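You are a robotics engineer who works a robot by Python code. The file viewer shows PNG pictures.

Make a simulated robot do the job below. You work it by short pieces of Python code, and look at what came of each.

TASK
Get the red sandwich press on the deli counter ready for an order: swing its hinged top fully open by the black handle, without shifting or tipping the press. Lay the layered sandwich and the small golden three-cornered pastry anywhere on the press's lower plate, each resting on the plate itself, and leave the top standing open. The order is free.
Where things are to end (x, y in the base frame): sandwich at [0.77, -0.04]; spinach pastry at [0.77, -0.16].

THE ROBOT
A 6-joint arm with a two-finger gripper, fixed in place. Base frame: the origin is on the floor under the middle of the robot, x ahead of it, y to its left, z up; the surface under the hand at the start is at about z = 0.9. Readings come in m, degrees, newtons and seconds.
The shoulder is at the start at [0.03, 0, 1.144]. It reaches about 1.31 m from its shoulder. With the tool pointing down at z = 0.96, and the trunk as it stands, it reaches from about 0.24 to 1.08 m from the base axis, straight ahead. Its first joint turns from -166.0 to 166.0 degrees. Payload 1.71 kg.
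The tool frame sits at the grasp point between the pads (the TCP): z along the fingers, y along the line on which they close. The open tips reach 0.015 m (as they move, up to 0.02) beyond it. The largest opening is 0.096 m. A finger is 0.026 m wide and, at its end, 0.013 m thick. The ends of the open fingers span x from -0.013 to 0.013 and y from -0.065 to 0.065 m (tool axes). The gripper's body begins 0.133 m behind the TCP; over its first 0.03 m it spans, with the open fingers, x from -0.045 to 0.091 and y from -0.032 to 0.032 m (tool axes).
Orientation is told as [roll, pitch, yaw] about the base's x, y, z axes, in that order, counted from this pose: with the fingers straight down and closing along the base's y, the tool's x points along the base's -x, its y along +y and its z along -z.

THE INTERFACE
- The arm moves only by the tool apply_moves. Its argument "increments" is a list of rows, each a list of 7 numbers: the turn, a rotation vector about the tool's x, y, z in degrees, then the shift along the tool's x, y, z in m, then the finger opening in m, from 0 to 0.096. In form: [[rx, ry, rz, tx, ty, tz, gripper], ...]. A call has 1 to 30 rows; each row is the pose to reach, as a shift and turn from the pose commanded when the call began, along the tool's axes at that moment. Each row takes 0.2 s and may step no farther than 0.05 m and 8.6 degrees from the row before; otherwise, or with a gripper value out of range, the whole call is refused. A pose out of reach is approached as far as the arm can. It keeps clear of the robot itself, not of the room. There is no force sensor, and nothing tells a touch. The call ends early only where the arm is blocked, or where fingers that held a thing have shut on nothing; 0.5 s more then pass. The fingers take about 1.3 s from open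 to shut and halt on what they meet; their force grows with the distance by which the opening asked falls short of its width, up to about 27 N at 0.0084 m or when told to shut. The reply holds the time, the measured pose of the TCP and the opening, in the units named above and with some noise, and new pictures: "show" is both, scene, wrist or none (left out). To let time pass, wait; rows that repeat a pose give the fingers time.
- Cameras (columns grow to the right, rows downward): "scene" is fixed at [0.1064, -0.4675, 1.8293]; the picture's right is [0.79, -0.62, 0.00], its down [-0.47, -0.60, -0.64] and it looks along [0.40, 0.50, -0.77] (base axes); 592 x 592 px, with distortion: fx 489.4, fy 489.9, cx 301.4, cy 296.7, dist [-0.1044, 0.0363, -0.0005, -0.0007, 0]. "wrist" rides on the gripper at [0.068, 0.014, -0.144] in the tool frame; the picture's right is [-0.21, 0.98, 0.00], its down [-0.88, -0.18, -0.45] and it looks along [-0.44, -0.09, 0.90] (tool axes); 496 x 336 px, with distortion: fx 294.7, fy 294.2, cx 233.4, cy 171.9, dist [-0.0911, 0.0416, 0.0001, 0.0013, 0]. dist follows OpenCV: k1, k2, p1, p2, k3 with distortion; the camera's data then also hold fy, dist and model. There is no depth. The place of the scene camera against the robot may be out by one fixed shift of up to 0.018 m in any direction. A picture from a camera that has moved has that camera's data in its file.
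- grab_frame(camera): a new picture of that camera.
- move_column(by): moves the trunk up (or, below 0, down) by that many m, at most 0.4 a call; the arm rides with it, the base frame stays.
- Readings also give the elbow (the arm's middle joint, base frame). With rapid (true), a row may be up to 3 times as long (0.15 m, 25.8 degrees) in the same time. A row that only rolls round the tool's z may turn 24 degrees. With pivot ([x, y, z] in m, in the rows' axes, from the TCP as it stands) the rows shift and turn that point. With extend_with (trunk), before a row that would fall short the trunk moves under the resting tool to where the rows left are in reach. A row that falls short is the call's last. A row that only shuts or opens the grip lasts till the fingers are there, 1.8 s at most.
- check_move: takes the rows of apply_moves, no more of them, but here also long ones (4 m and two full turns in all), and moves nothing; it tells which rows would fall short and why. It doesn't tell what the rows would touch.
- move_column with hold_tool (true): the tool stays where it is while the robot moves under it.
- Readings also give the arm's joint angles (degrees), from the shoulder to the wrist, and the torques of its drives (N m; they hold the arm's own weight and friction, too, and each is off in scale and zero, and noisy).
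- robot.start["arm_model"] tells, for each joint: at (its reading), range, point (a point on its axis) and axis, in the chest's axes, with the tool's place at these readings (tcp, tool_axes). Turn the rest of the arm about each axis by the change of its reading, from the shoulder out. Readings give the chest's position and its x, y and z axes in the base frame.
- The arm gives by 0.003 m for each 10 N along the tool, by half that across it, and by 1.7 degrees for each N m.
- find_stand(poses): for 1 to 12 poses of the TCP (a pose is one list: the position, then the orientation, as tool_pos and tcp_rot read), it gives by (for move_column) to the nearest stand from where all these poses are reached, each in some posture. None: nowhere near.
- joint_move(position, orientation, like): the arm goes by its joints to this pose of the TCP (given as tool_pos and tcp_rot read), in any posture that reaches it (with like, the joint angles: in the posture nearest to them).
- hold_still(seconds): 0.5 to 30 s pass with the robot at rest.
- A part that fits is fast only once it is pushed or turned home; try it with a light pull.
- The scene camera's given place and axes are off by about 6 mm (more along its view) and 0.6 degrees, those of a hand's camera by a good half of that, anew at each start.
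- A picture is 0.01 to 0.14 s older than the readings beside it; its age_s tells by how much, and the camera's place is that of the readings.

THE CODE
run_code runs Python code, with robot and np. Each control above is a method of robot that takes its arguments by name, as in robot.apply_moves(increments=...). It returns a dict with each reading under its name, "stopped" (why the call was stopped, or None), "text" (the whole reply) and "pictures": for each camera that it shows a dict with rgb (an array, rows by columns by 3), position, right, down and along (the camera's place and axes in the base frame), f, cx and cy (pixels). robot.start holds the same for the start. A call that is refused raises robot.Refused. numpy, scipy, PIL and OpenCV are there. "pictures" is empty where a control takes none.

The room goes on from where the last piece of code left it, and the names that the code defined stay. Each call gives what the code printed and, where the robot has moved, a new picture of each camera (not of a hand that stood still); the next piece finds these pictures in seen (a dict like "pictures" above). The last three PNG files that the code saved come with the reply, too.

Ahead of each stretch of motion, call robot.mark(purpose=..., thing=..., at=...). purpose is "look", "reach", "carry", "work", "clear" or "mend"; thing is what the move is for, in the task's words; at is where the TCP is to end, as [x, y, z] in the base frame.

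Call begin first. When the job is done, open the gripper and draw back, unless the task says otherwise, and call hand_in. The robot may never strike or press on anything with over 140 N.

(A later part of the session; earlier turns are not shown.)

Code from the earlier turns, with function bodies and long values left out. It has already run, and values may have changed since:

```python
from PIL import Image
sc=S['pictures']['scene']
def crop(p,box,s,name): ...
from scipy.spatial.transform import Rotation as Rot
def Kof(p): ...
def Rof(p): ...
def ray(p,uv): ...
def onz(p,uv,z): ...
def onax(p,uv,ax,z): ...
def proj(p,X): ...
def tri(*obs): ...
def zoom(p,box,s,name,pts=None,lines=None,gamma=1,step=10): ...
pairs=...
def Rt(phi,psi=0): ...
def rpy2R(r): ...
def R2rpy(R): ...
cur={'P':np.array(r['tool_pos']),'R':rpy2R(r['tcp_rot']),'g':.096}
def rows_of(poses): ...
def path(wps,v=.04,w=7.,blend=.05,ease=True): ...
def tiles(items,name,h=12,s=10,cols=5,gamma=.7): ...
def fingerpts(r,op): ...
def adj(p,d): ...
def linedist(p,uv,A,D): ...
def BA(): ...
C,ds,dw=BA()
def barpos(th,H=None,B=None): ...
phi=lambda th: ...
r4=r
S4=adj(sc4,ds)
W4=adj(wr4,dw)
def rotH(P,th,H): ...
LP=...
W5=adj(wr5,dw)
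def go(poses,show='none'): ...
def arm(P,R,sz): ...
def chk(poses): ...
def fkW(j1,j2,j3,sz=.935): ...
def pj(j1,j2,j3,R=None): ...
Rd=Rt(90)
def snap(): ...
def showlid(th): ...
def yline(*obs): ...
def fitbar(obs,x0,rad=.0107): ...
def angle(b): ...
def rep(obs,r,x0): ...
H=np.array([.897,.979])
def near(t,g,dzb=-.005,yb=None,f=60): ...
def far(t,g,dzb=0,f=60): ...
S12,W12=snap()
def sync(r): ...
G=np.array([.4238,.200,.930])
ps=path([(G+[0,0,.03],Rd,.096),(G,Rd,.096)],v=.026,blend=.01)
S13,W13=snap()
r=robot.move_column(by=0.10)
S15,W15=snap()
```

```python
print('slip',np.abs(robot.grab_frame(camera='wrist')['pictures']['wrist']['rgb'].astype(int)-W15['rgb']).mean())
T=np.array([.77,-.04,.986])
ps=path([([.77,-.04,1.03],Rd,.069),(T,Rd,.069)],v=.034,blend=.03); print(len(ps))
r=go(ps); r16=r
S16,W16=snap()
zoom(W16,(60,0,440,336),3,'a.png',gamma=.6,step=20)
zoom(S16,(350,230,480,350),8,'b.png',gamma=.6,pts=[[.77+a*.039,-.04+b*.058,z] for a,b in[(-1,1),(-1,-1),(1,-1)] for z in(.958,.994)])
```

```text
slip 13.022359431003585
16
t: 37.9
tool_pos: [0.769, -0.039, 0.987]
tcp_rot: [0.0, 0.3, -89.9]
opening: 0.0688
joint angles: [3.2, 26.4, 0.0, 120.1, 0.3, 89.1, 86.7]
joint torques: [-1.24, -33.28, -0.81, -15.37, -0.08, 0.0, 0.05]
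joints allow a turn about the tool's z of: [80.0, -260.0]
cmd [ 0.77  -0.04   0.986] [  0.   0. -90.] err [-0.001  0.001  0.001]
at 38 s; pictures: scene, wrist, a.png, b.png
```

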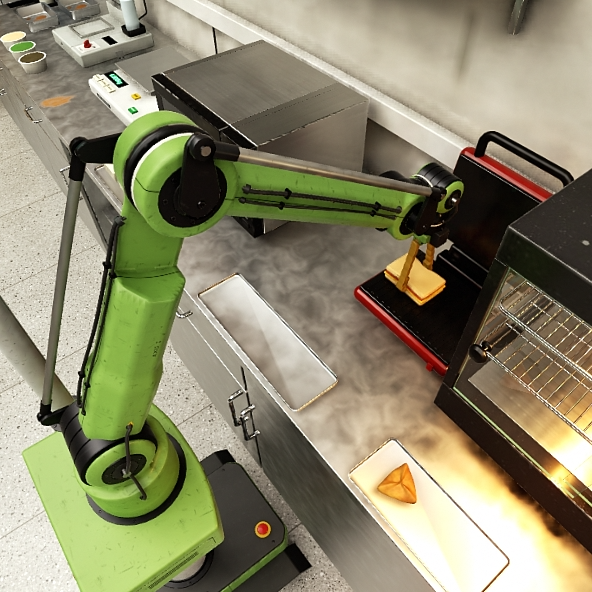

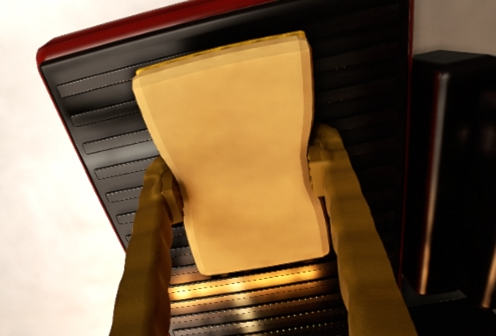

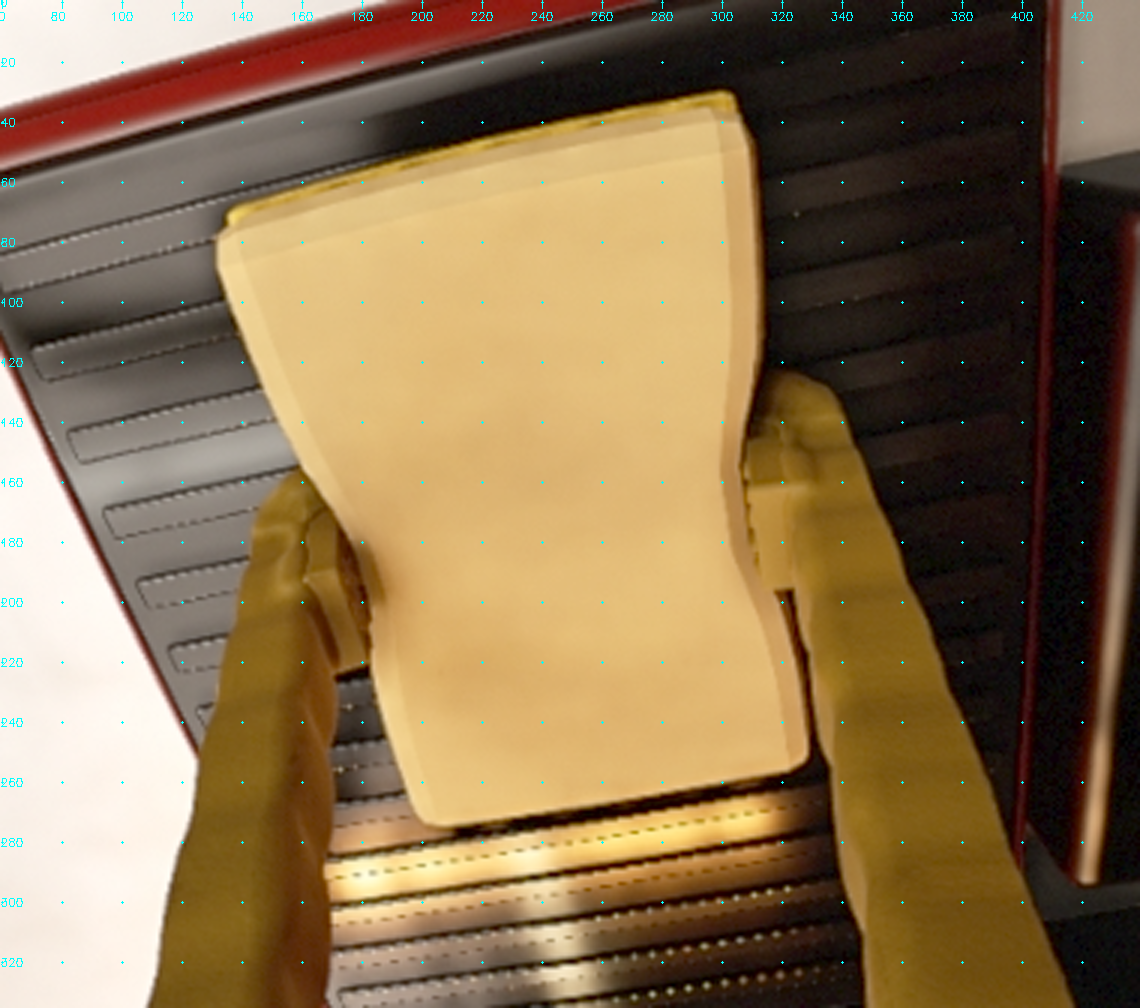

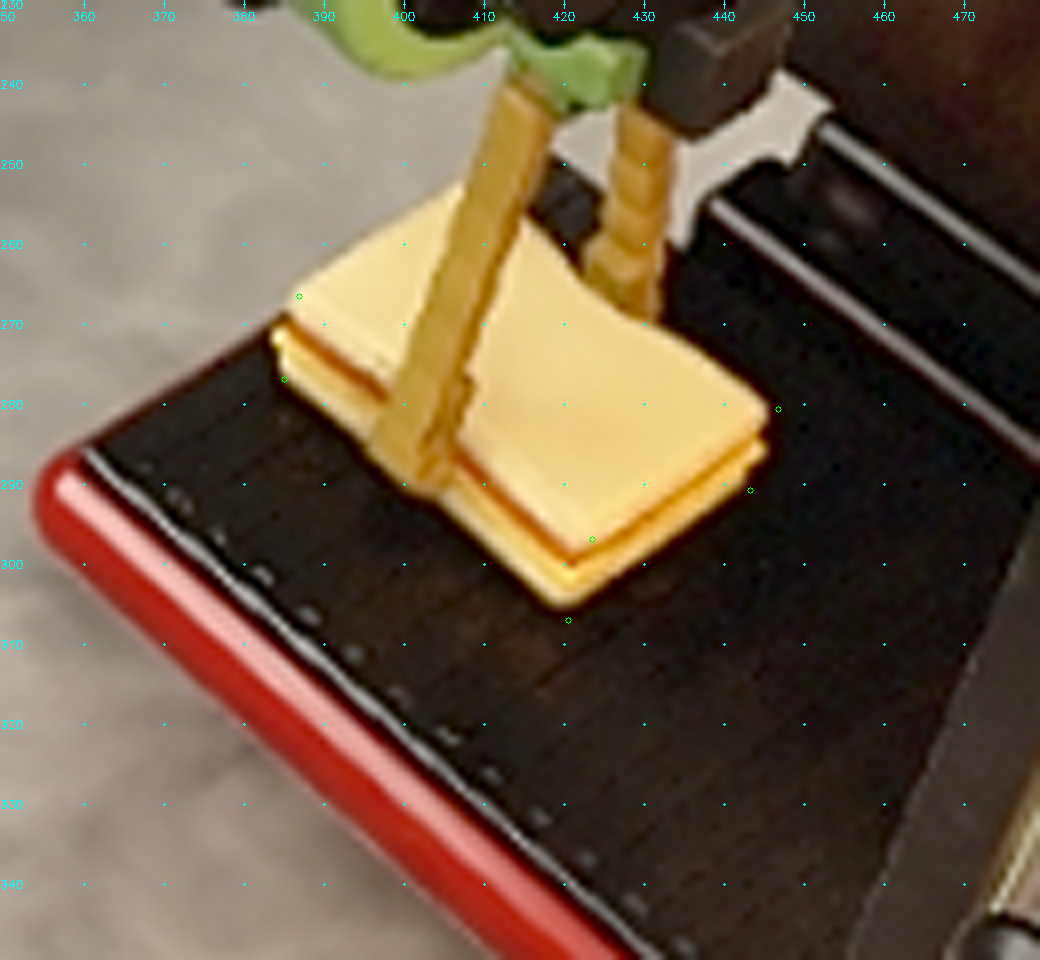

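```python
PV=np.array([onz(S16,uv,.915) for uv in [(376.7,488),(405.7,462.7),(414.5,502.3)]]); print(PV,PV.mean(0),'apex',onz(S16,(400.3,481.7),.935))
for i in range(3):
    a,b=PV[(i+1)%3],PV[(i+2)%3]; m=(a+b)/2; d=m-PV[i]; e=b-a
    print(i,'alt',np.linalg.norm(d),np.degrees(np.arctan2(d[1],d[0])),'side normal',np.degrees(np.arctan2(e[1],e[0]))+90,np.linalg.norm(e))
print('side mids',[onz(S16,uv,.912) for uv in[(391.5,472.3),(413,481),(393,498.5)]])
print('knob',onax(S16,(478,354),0,.565),onax(S16,(486,346),0,.598))
Ry=lambda y: rpy2R([0,0,y])
wp=[([.77,-.04,1.04],Rd,.092),([.53,-.10,1.04],Ry(-80),.092),([.428,-.335,1.02],Ry(-61),.092),([.428,-.338,.98],Ry(-61),.092)]
ps=path(wp,v=.042,blend=.06); print(len(ps),chk(ps))
for P,R,g in ps: print(P,arm(P,R,1.034),round(np.hypot(P[0]-.6,P[1]+.27),3),round(np.hypot(P[0]-.565,P[1]+.29),3))
```

```text
[[ 0.387  -0.3266  0.915 ]
 [ 0.4635 -0.3258  0.915 ]
 [ 0.4231 -0.3893  0.915 ]] [ 0.4245 -0.3472  0.915 ] apex [ 0.4224 -0.3484  0.935 ]
0 alt 0.06423791804478234 -28.861154212934466 side normal -32.474004595628955 0.07526962914509468
1 alt 0.06668578901473385 -151.20441716055765 side normal 209.8762735832744 0.07237544207755042
2 alt 0.06316618799992278 88.02164015433279 side normal 90.55681181567087 0.07646943277778073
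side mids [array([ 0.4303, -0.3218,  0.912 ]), array([ 0.4502, -0.3593,  0.912 ]), array([ 0.3982, -0.3591,  0.912 ])]
knob [ 0.565  -0.3189  1.1918] [ 0.598  -0.3138  1.1771]
16 every row is in reach
[ 0.77   -0.04    1.0041] [  3.  25. 113.   0.  67.] 0.286 0.323
[ 0.7548 -0.0438  1.0335] [  3.  22. 111.   0.  69.] 0.274 0.311
[ 0.7171 -0.0532  1.0399] [  4.  18. 112.   0.  68.] 0.246 0.281
[ 0.6782 -0.063   1.04  ] [  5.  14. 113.   0.  67.] 0.221 0.254
[ 0.6398 -0.0726  1.04  ] [  7.  10. 113.   0.  67.] 0.201 0.23
[ 0.6014 -0.0822  1.04  ] [  8.   6. 114.   0.  66.] 0.188 0.211
[ 0.5636 -0.0941  1.0398] [ 10.   2. 114.   0.  66.] 0.18 0.196
[ 0.5314 -0.1167  1.0384] [ 13.  -1. 114.   0.  66.] 0.168 0.176
[ 0.5087 -0.1495  1.0358] [ 17.  -3. 115.   0.  65.] 0.151 0.151
[ 0.4928 -0.1858  1.0327] [ 22.  -3. 115.   0.  65.] 0.136 0.127
[ 0.477  -0.2222  1.0296] [ 26.  -3. 115.   0.  65.] 0.132 0.111
[ 0.4611 -0.2586  1.0265] [ 31.  -2. 116.   0.  64.] 0.139 0.108
[ 0.4456 -0.2946  1.023 ] [ 35.  -1. 116.   0.  64.] 0.156 0.12
[ 0.4316 -0.3273  1.0132] [ 39.   1. 117.   0.  63.] 0.178 0.139
[ 0.428  -0.3371  0.9923] [ 40.   2. 120.   0.  60.] 0.185 0.145
[ 0.428 -0.338  0.98 ] [ 40.   3. 121.   0.  59.] 0.185 0.145
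at 38 s; pictures: scene, wrist
```

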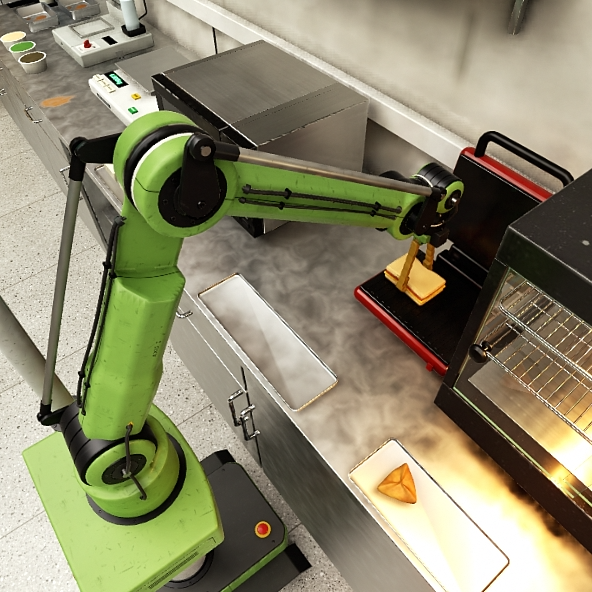

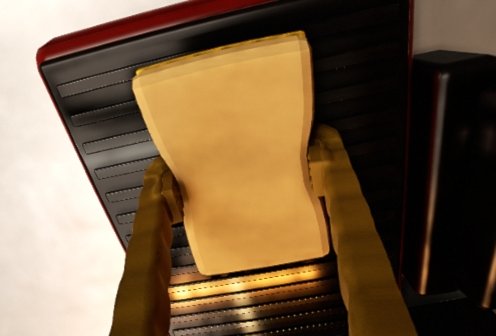

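```python
Wc=np.array([.769,-.039,1.239])
zoom(S16,(380,150,490,260),9,'b.png',gamma=.6,pts=[Wc+[0,-d,0] for d in(0,.02,.04,.06,.08)]+[Wc+[-.069,-d,.04] for d in(.04,.06,.08)])
wp=[([.77,-.04,1.035],Rd,.094),([.53,-.10,1.035],Ry(-50),.09),([.424,-.35,1.0],Ry(-1),.09),([.424,-.355,.97],Ry(-1),.09)]
cur['g']=.094
ps=path(wp,v=.042,blend=.05); print(len(ps),chk(ps))
robot.mark(purpose='clear',thing='layered sandwich',at=[0.77,-0.04,1.03])
r=go([(cur['P'],Rd,.094),(cur['P']+[0,0,.012],Rd,.094),(cur['P']+[0,0,.032],Rd,.094)])
robot.mark(purpose='reach',thing='three-cornered spinach pastry',at=[0.424,-0.355,0.923])
ps=path([([.74,-.047,1.04],Ry(-86),.094)]+wp[1:],v=.042,w=7.5,blend=.06)
r=go(ps); r17=r
S17,W17=snap()
zoom(W17,(120,20,380,260),4.5,'a.png',pts=list(PV)+fingerpts(r,r['opening']),step=20)
```

```text
17 every row is in reach
t: 39.4
tool_pos: [0.7678, -0.039, 1.0185]
tcp_rot: [-0.1, 0.3, -89.9]
opening: 0.0935
joint angles: [3.3, 24.4, 0.0, 116.7, 0.3, 89.1, 86.6]
joint torques: [-0.72, -33.57, -1.36, -16.39, 0.03, 0.2, -0.02]
joints allow a turn about the tool's z of: [80.0, -260.0]
cmd [ 0.77  -0.04   1.018] [  0.   0. -90.] err [-0.0022  0.001   0.0005]
t: 43.1
tool_pos: [0.4229, -0.3524, 0.9696]
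tcp_rot: [0.1, 0.0, -1.1]
opening: 0.0909
joint angles: [43.4, 7.7, 0.0, 130.8, 0.7, 89.5, -42.3]
joint torques: [-1.24, -20.08, -0.37, -13.9, -0.22, 0.13, 0.0]
joints allow a turn about the tool's z of: [210.0, -130.0]
cmd [ 0.424 -0.355  0.97 ] [ 0.  0. -1.] err [-0.0011  0.0026 -0.0004]
at 43 s; pictures: scene, wrist, b.png, a.png
```

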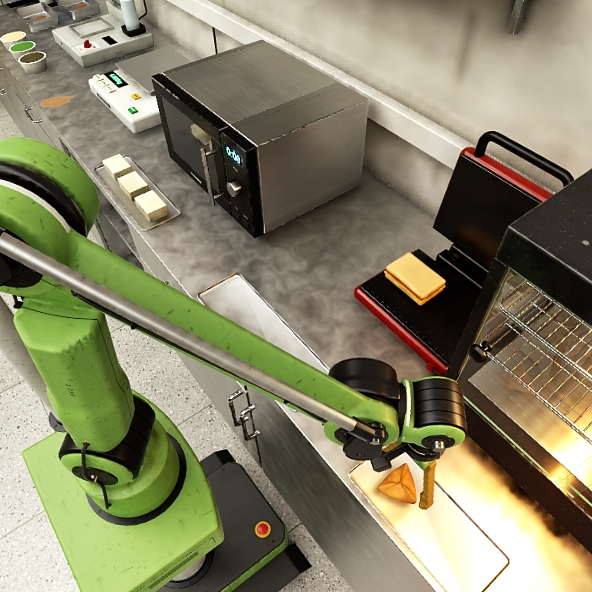

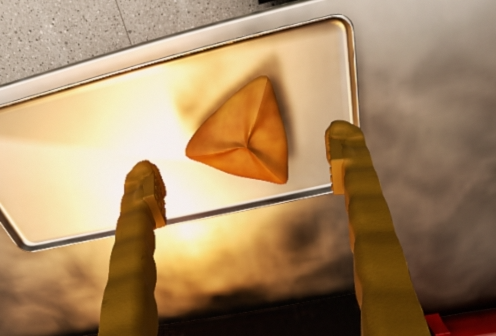

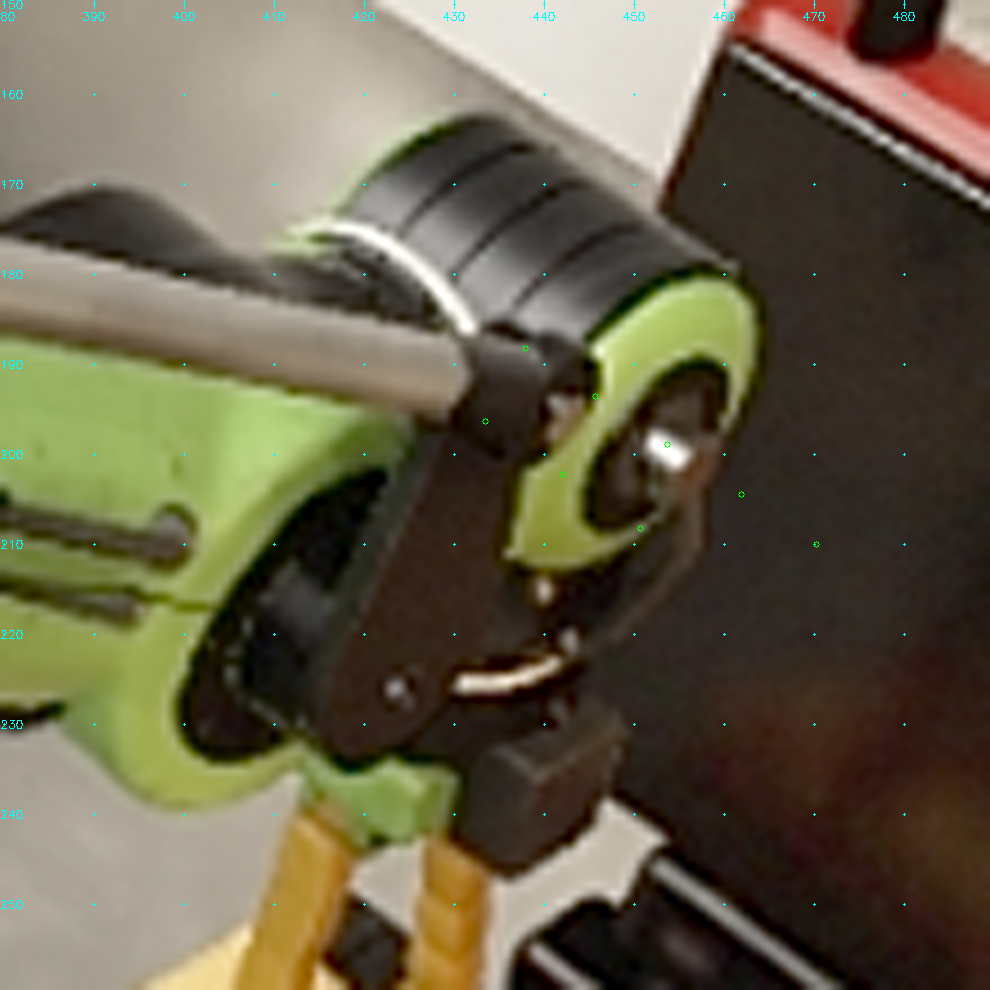

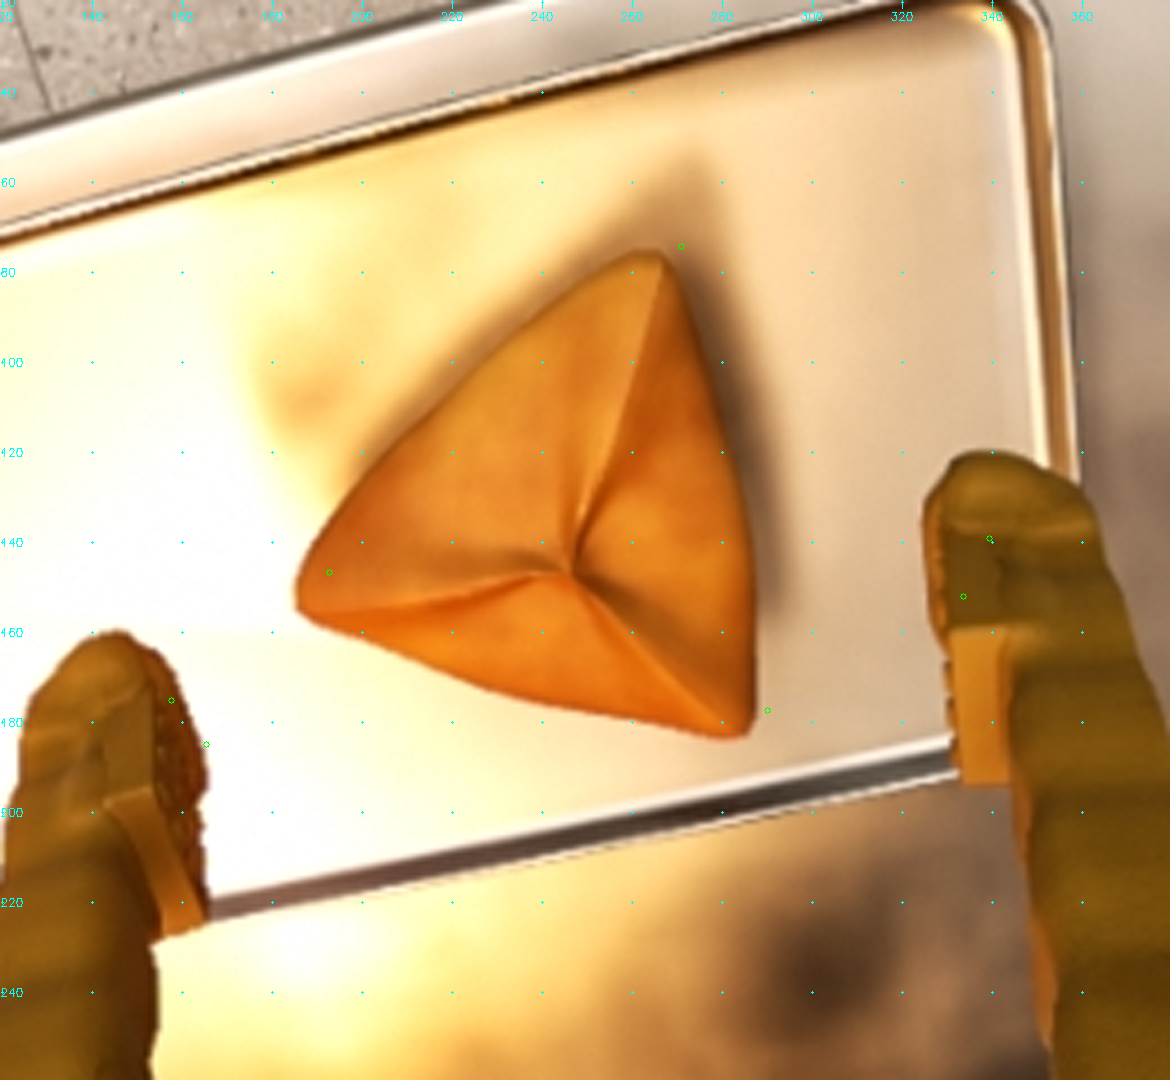

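```python
sync(r)
for n,a,b in [('A',(376.7,488),(265.5,75.5)),('B',(405.7,462.7),(286,182.5)),('C',(414.5,502.3),(185.5,154)),('apex',(400.3,481.7),(246.5,145.5)),('t2NL',(348.5,474),(349,19))]:
    print(n,tri((S16,a),(W17,b)),onz(W17,b,.912))
print('t2NL',tri((C['w0'],(12,105.5)),(W17,(349,19)),(S16,(348.5,474))))
print('AB side',[onz(W17,uv,.912) for uv in[(277,100),(283,120),(286.5,140),(287.5,160)]])
zoom(C['w0'],(0,100,60,170),12,'a.png')
Wc=np.array(r['tool_pos'])+[0,0,.252]; a=np.radians(-43.4); f=np.array([np.cos(a),np.sin(a),0]); n=np.array([np.sin(a),-np.cos(a),0])
zoom(S17,(310,340,480,480),7,'b.png',gamma=.6,pts=[Wc+n*d for d in(0,.02,.04,.06)])
# rod end in the forearm's frame from two arm poses
def local(p,r,uv):
    o,d=ray(p,uv); a=np.radians(-r['joint angles'][0]); M=Rot.from_euler('z',a).as_matrix(); Wc=np.array(r['tool_pos'])-.252*rpy2R(r['tcp_rot'])[:,2]; return M.T@(o-Wc),M.T@d
def tri2(*rs):
    A=sum(np.eye(3)-np.outer(d,d) for o,d in rs); b=sum((np.eye(3)-np.outer(d,d))@o for o,d in rs); return np.linalg.solve(A,b)
print('rod end',tri2(local(S16,r16,(442,195)),local(S17,r17,(377,436)),local(S4,r4,(313,259))))
print('lever hub',tri2(local(S16,r16,(423.5,226)),local(S17,r17,(355,451)),local(S4,r4,(298,291))))
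print('warmer side',tri((W5,(95,272)),(W4,(128,276)),(C['w3'],(222,321)),(S16,(433.5,401.5))))
```

```text
A (array([ 0.3847, -0.3295,  0.9248]), [0.0015, 0.0015]) [ 0.3875 -0.3298  0.912 ]
B (array([ 0.4528, -0.3307,  0.9409]), [0.0008, 0.0008]) [ 0.4689 -0.3291  0.912 ]
C (array([ 0.4184, -0.3909,  0.9339]), [0.0019, 0.0019]) [ 0.4285 -0.3967  0.912 ]
apex (array([ 0.4163, -0.3507,  0.9527]), [0.0002, 0.0002]) [ 0.4324 -0.3522  0.912 ]
t2NL (array([ 0.3656, -0.2723,  0.9082]), [0.0002, 0.0002]) [ 0.3655 -0.2735  0.912 ]
t2NL (array([ 0.3661, -0.2722,  0.9078]), [0.0009, 0.0004, 0.0005])
AB side [array([ 0.405 , -0.3253,  0.912 ]), array([ 0.4197, -0.3236,  0.912 ]), array([ 0.4348, -0.3235,  0.912 ]), array([ 0.4505, -0.3252,  0.912 ])]
rod end [-0.0887 -0.0734  0.0746]
lever hub [-0.1081 -0.0668  0.012 ]
warmer side (array([ 0.6012, -0.2706,  0.9171]), [0.0013, 0.0006, 0.0006, 0.0011])
at 43 s; pictures: a.png, b.png
```

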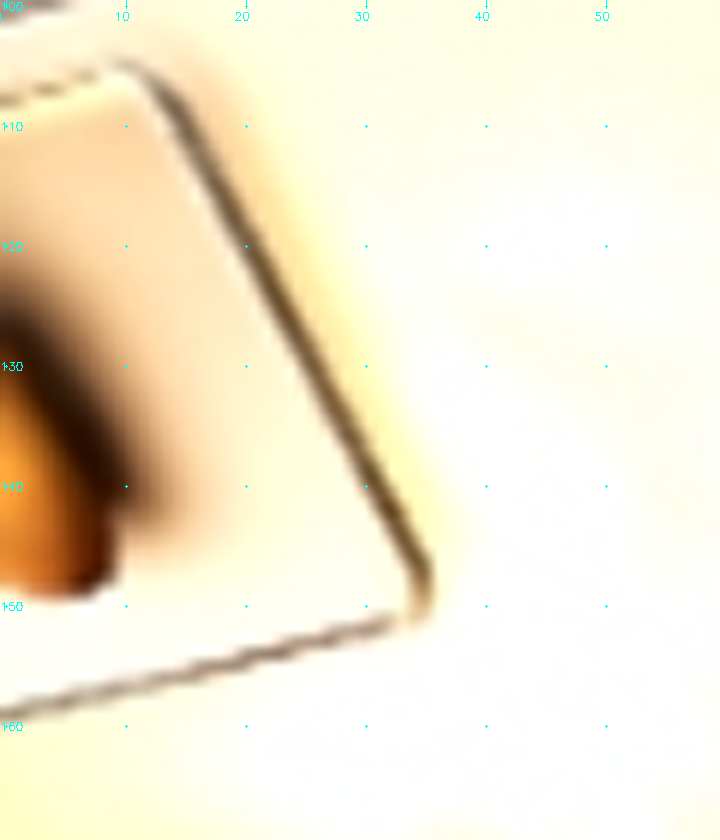

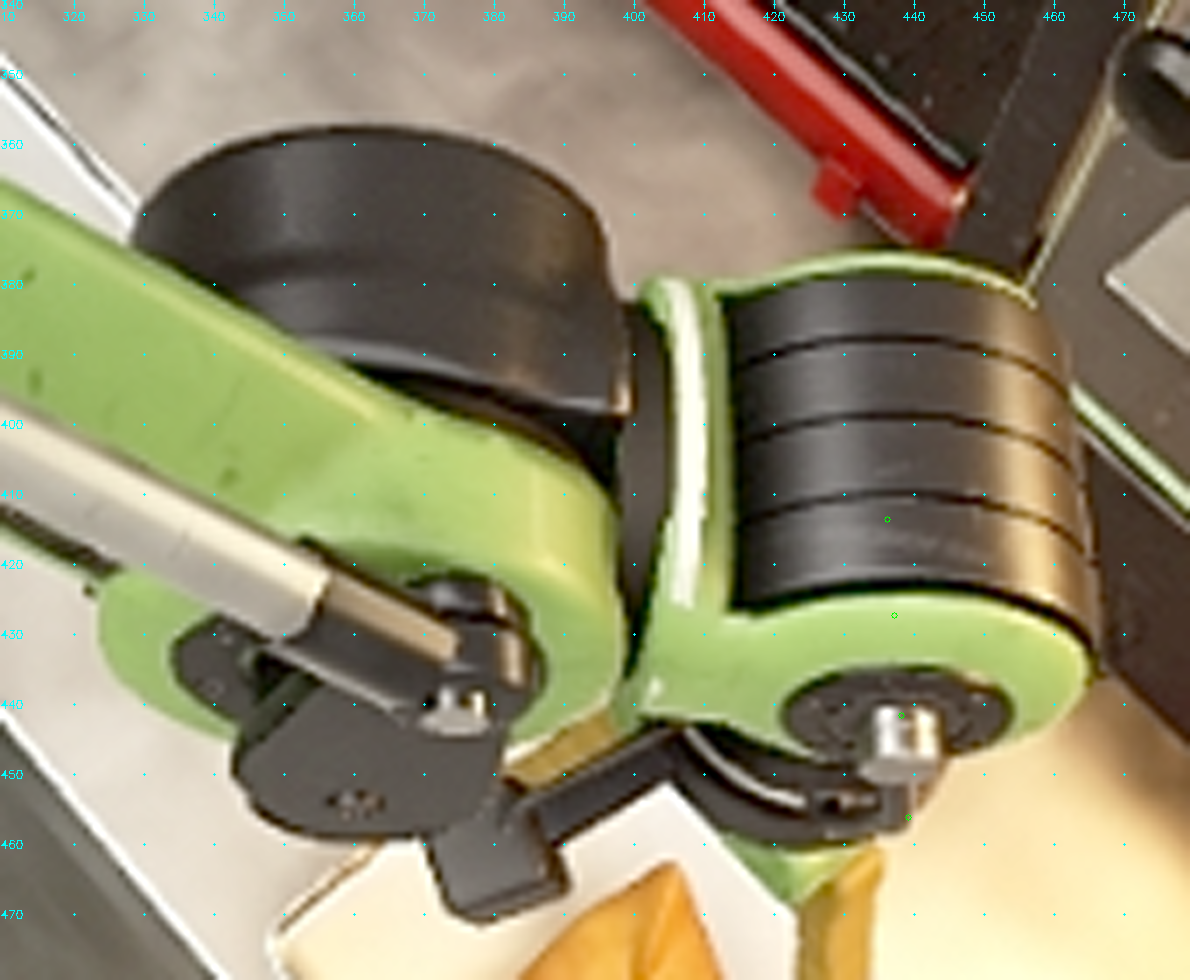

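```python
cur['P']=cur['P']+[.0004,-.001,0]
G=np.array([.4255,-.3585,.9225]); Rp=Ry(0)
ps=path([(G+[0,0,.025],Rp,.091),(G,Rp,.091)],v=.022,blend=.01)
r=go(ps+[(G,Rp,.065)]); r18=r
S18,W18=snap()
zoom(W18,(120,60,380,280),4.5,'a.png',pts=fingerpts(r,r['opening']),step=20)
```

```text
t: 45.0
tool_pos: [0.4258, -0.3595, 0.9222]
tcp_rot: [0.0, 0.1, -0.2]
opening: 0.0648
joint angles: [43.6, 12.8, 0.0, 137.6, 0.6, 89.5, -43.5]
joint torques: [-1.24, -22.59, -0.65, -12.61, -0.16, -0.1, 0.07]
joints allow a turn about the tool's z of: [210.0, -130.0]
cmd [ 0.4255 -0.3585  0.9225] [0. 0. 0.] err [ 0.0003 -0.001  -0.0003]
at 45 s; pictures: scene, wrist, a.png
```

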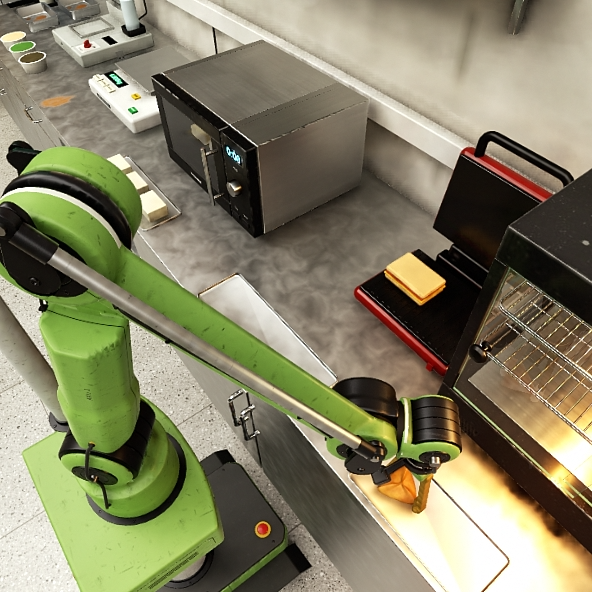

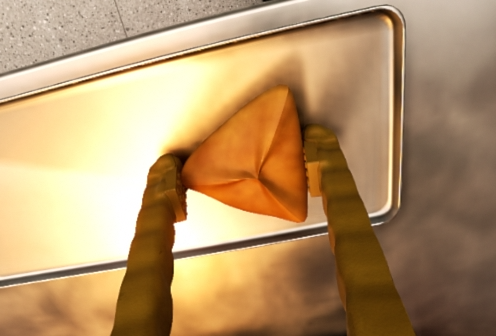

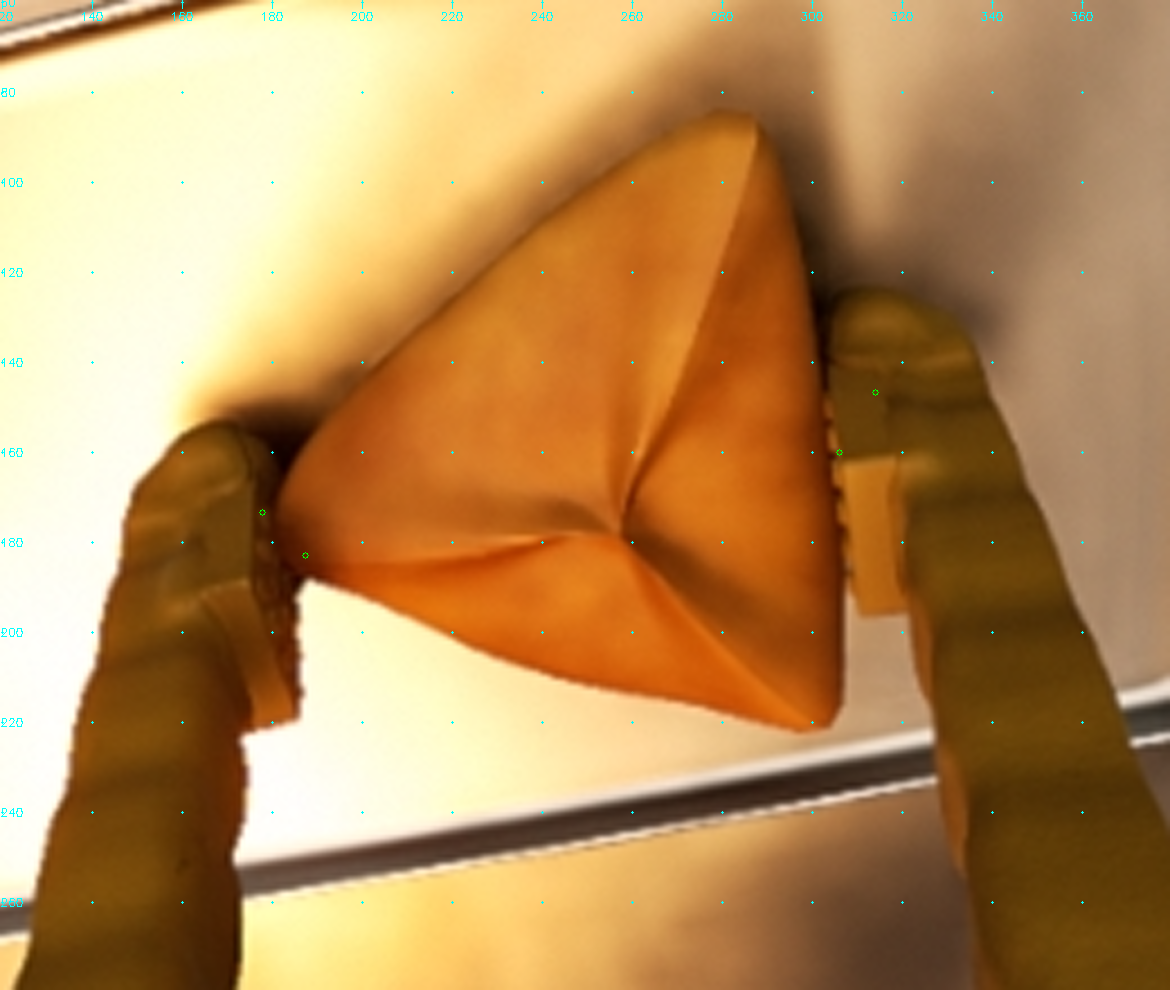

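```python
for n,a,b,c in [('A',(376.7,488),(265.5,75.5),(285,84.5)),('B',(405.7,462.7),(286,182.5),(304,221)),('C',(414.5,502.3),(185.5,154),(181,181)),('apex',(400.3,481.7),(246.5,145.5),(257.5,177.5))]: print(n,tri((S16,a),(W17,b),(W18,c)))
r=go([(G,Rp,.059)]); r19=r
S19,W19=snap()
zoom(W19,(120,60,380,280),4.5,'a.png',pts=fingerpts(r,r['opening']),step=20)
```

```text
A (array([ 0.3852, -0.3302,  0.9219]), [0.0026, 0.0007, 0.0022])
B (array([ 0.4552, -0.3314,  0.9355]), [0.0023, 0.0004, 0.0027])
C (array([ 0.4181, -0.3909,  0.9346]), [0.0018, 0.0019, 0.0002])
apex (array([ 0.4159, -0.3517,  0.9524]), [0.0009, 0.0012, 0.0021])
t: 45.8
tool_pos: [0.4255, -0.3591, 0.9227]
tcp_rot: [-0.1, -0.2, -0.1]
opening: 0.0578
joint angles: [43.6, 12.6, 0.0, 137.6, 0.7, 89.1, -43.5]
joint torques: [0.07, -20.8, -0.77, -12.2, -0.16, -0.22, 0.01]
joints allow a turn about the tool's z of: [210.0, -130.0]
cmd [ 0.4255 -0.3585  0.9225] [0. 0. 0.] err [ 0.     -0.0006  0.0002]
at 46 s; pictures: scene, wrist, a.png
```

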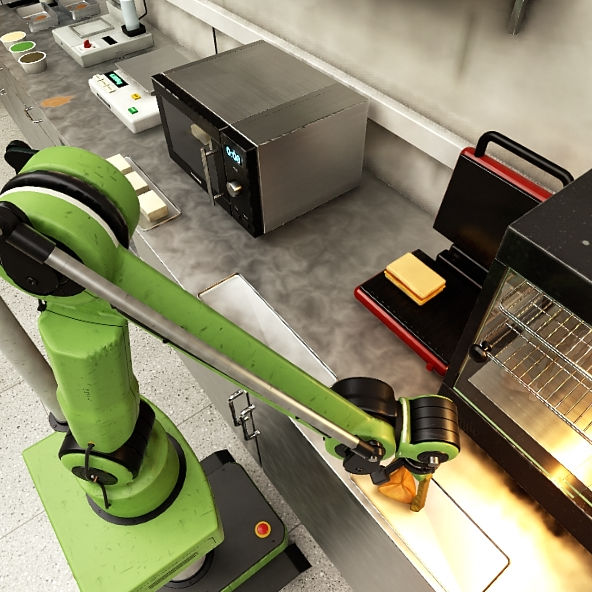

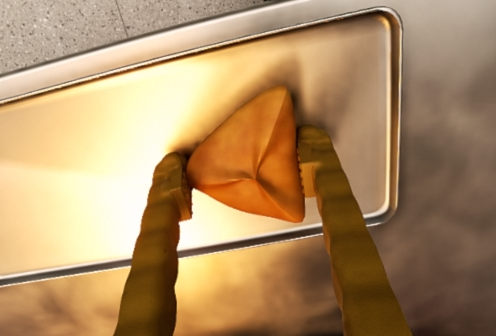

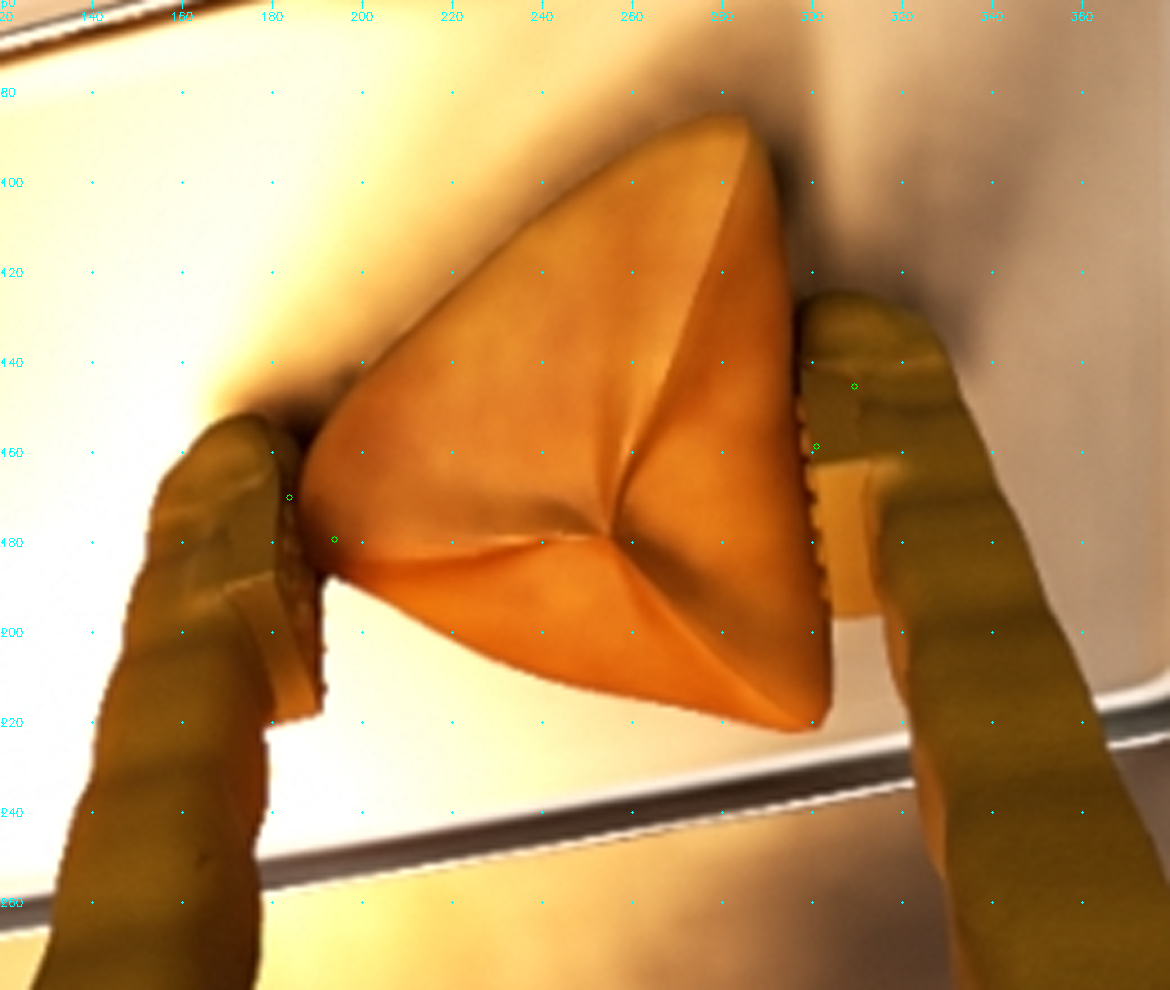

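```python
robot.mark(purpose='carry',thing='three-cornered spinach pastry',at=[0.764,-0.165,0.978])
r=go([(G+[0,0,z],Rp,.059) for z in(.006,.018,.033,.045)]); r20=r
S20,W20=snap()
zoom(W20,(120,60,380,280),4.5,'a.png',pts=fingerpts(r,r['opening']),step=20)
```

```text
t: 47.1
tool_pos: [0.4258, -0.3602, 0.9672]
tcp_rot: [-0.2, -0.2, -0.1]
opening: 0.0578
joint angles: [43.6, 8.3, 0.0, 131.0, 0.6, 89.0, -43.5]
joint torques: [-0.18, -20.6, -0.38, -14.3, -0.03, 0.13, 0.01]
joints allow a turn about the tool's z of: [210.0, -130.0]
cmd [ 0.4255 -0.3585  0.9675] [0. 0. 0.] err [ 0.0003 -0.0017 -0.0003]
at 47 s; pictures: scene, wrist, a.png
```

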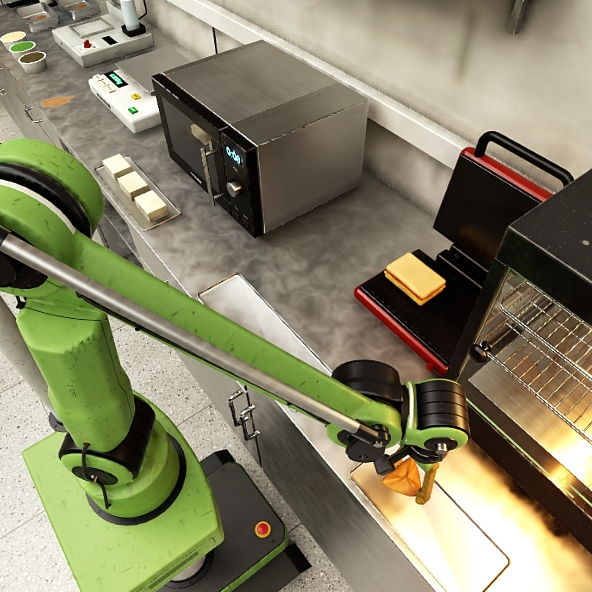

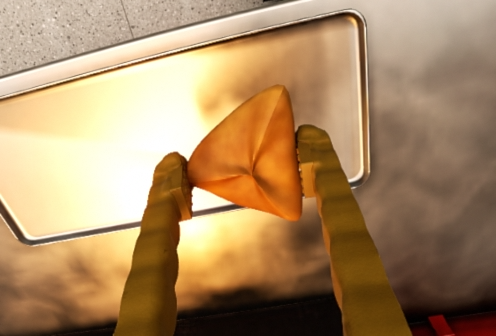

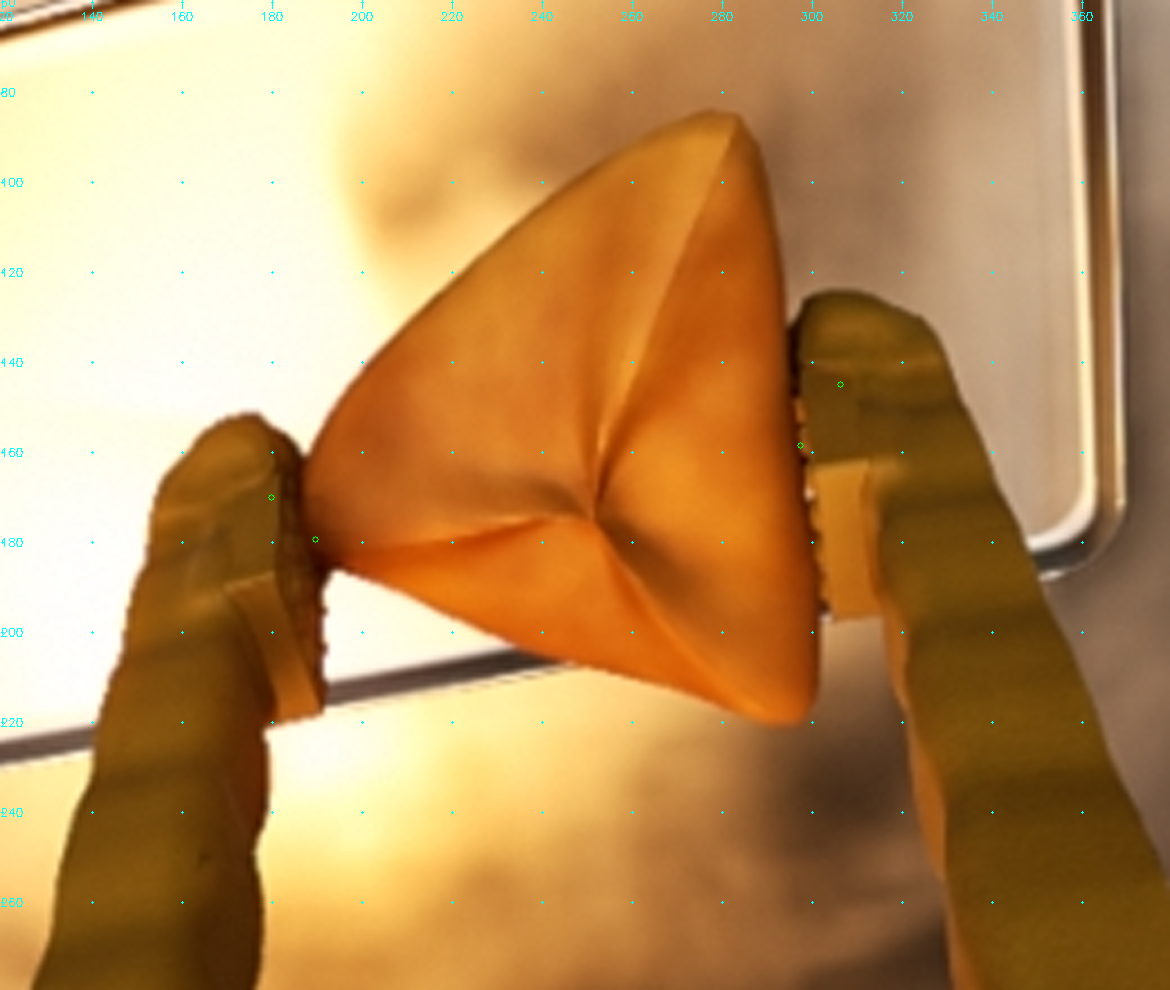

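```python
T=np.array([.773,-.168,.978])
ps=path([([.445,-.31,1.005],Rp,.059),([.515,-.15,1.015],Rp,.059),([.773,-.168,1.015],Rp,.059),(T,Rp,.059)],v=.032,blend=.06); print(len(ps))
def dwarm(q): return np.hypot(max(0,.6-q[0]),max(0,q[1]+.27))
cl=[]
for P,R,g in ps:
    a=np.arctan2(P[1],P[0]-.03); M=Rot.from_euler('z',a).as_matrix()
    cl.append([dwarm(P)-.06,dwarm(P+M@[-.089,-.08,0]),np.hypot(P[0]-.575,P[1]+.319)-.085,P[2]])
print(np.min(cl,0)); assert np.min(cl,0)[:3].min()>.025
print([tuple(np.round(p[0],3).tolist()) for p in ps[-8:]])
r=go(ps); r21=r
S21,W21=snap()
zoom(W21,(100,20,460,300),3.4,'a.png',gamma=.6,step=20)
zoom(S21,(370,230,500,360),8,'b.png',gamma=.6,pts=[[.77,-.16,.958],[.77,-.16,1.0]])
```

```text
18
[0.042  0.0436 0.0377 0.9758]
[(0.616, -0.157, 1.015), (0.647, -0.159, 1.015), (0.678, -0.161, 1.015), (0.71, -0.164, 1.015), (0.74, -0.166, 1.014), (0.768, -0.168, 1.006), (0.773, -0.168, 0.988), (0.773, -0.168, 0.978)]
t: 51.2
tool_pos: [0.7729, -0.1681, 0.9789]
tcp_rot: [0.0, -0.1, -0.1]
opening: 0.0578
joint angles: [13.1, 29.0, 0.0, 119.8, 0.3, 89.1, -13.0]
joint torques: [-0.59, -35.62, -0.09, -15.8, -0.17, 0.04, -0.02]
joints allow a turn about the tool's z of: [180.0, -160.0]
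cmd [ 0.773 -0.168  0.978] [0. 0. 0.] err [-0.0001 -0.0001  0.0009]
at 51 s; pictures: scene, wrist, a.png, b.png
```

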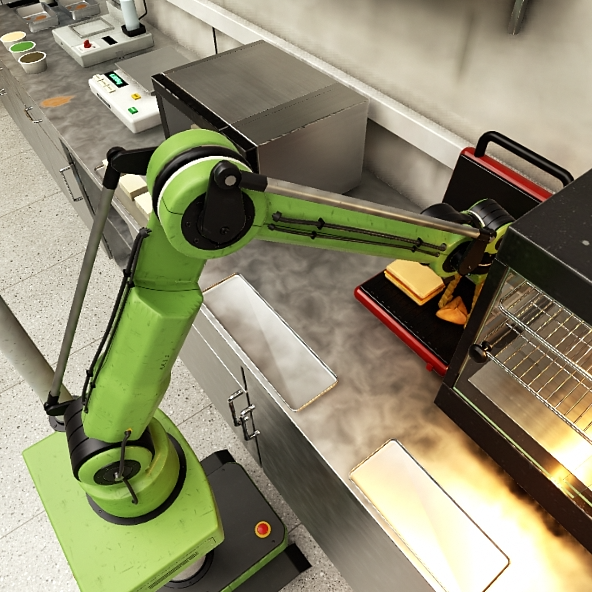

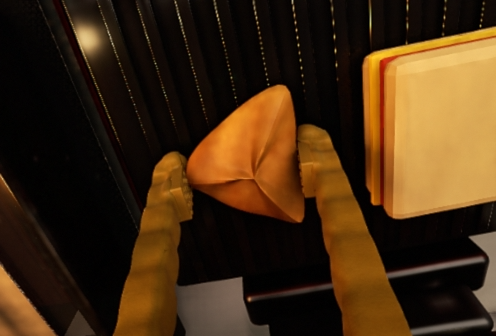

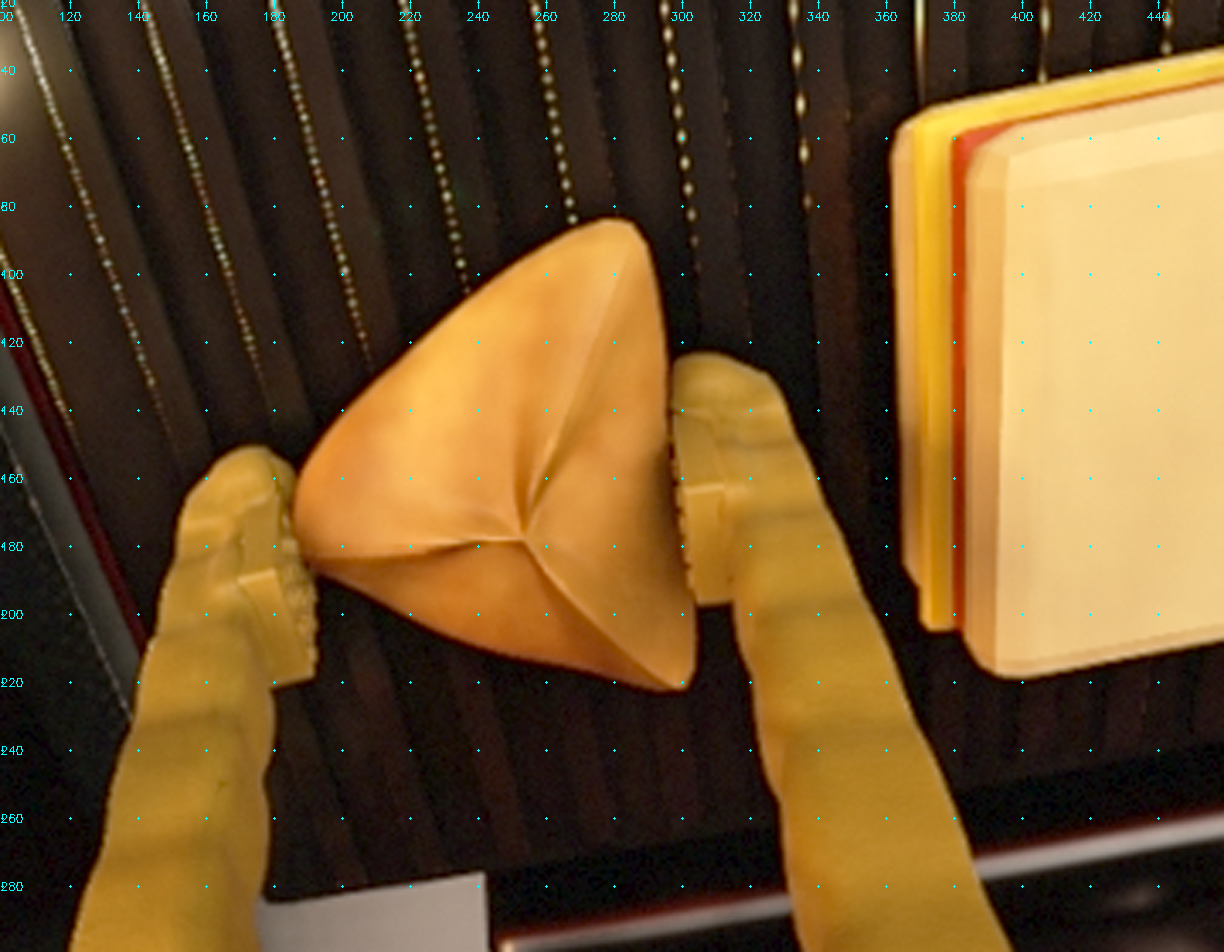

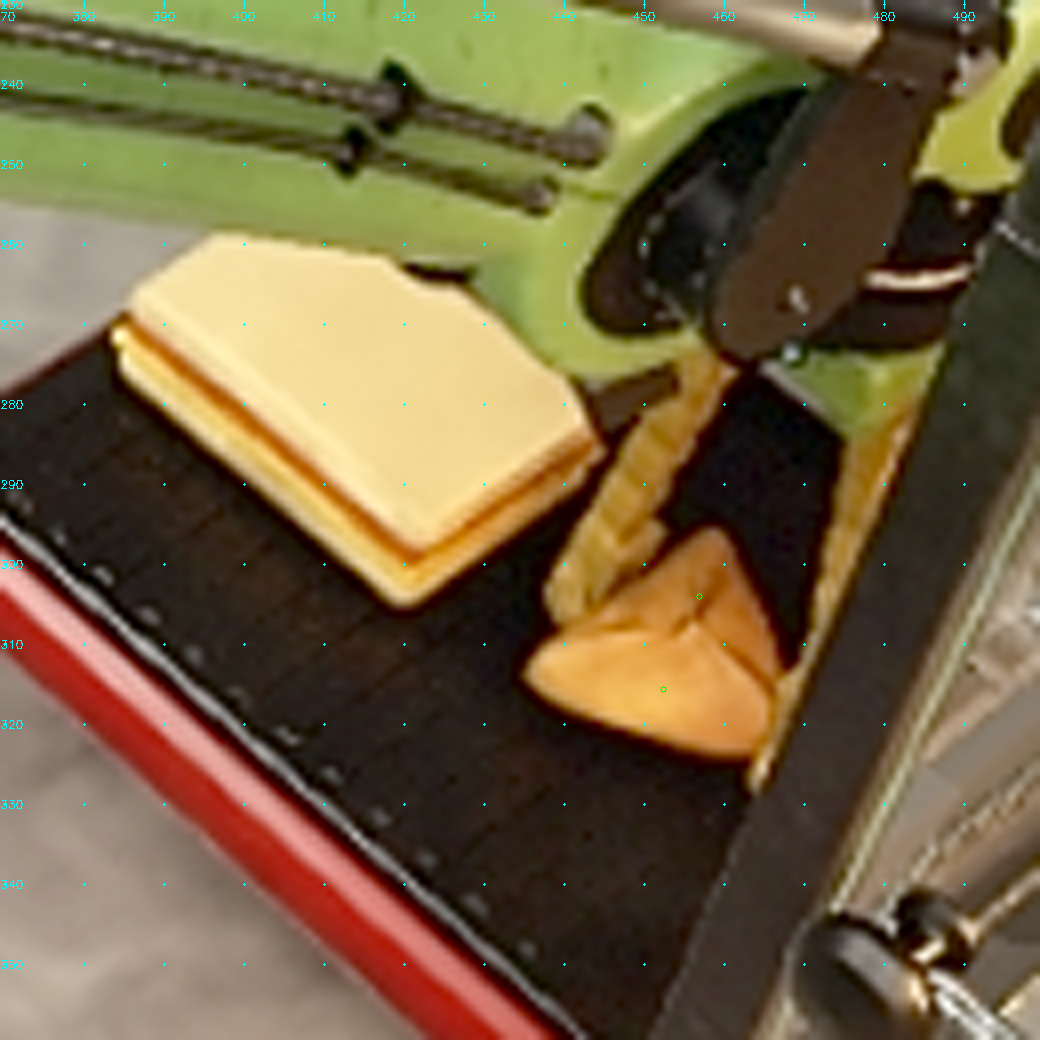

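```python
robot.mark(purpose='clear',thing='three-cornered spinach pastry',at=[0.57,-0.05,1.14])
cur['g']=.079
ps=[(cur['P'],Rp,.079)]+path([(T+[0,0,.075],Rp,.079),([.57,-.05,1.14],Rp,.096)],v=.036,blend=.025)
r=go(ps); r22=r
S22,W22=snap()
zoom(S22,(345,120,585,385),4.2,'a.png',gamma=.65,pts=[[.77,-.16,.99],[.77,-.04,.995],[0.6475,-0.2098,0.9266],rotH(LP[2],102.7,H)])
d=np.abs(S22['rgb'].astype(int)-sc['rgb']).sum(2).clip(0,255).astype(np.uint8); Image.fromarray(d).resize((1000,1000)).save('b.png')
```

```text
t: 54.5
tool_pos: [0.5693, -0.052, 1.1403]
tcp_rot: [-0.2, -0.2, -0.1]
opening: 0.0956
joint angles: [5.6, -2.5, 0.0, 106.7, -0.1, 89.0, -5.5]
joint torques: [-1.14, -17.09, -0.88, -17.71, -0.05, 0.1, -0.02]
joints allow a turn about the tool's z of: [170.0, -160.0]
cmd [ 0.57 -0.05  1.14] [0. 0. 0.] err [-0.0007 -0.002   0.0003]
at 54 s; pictures: scene, wrist, a.png, b.png
```

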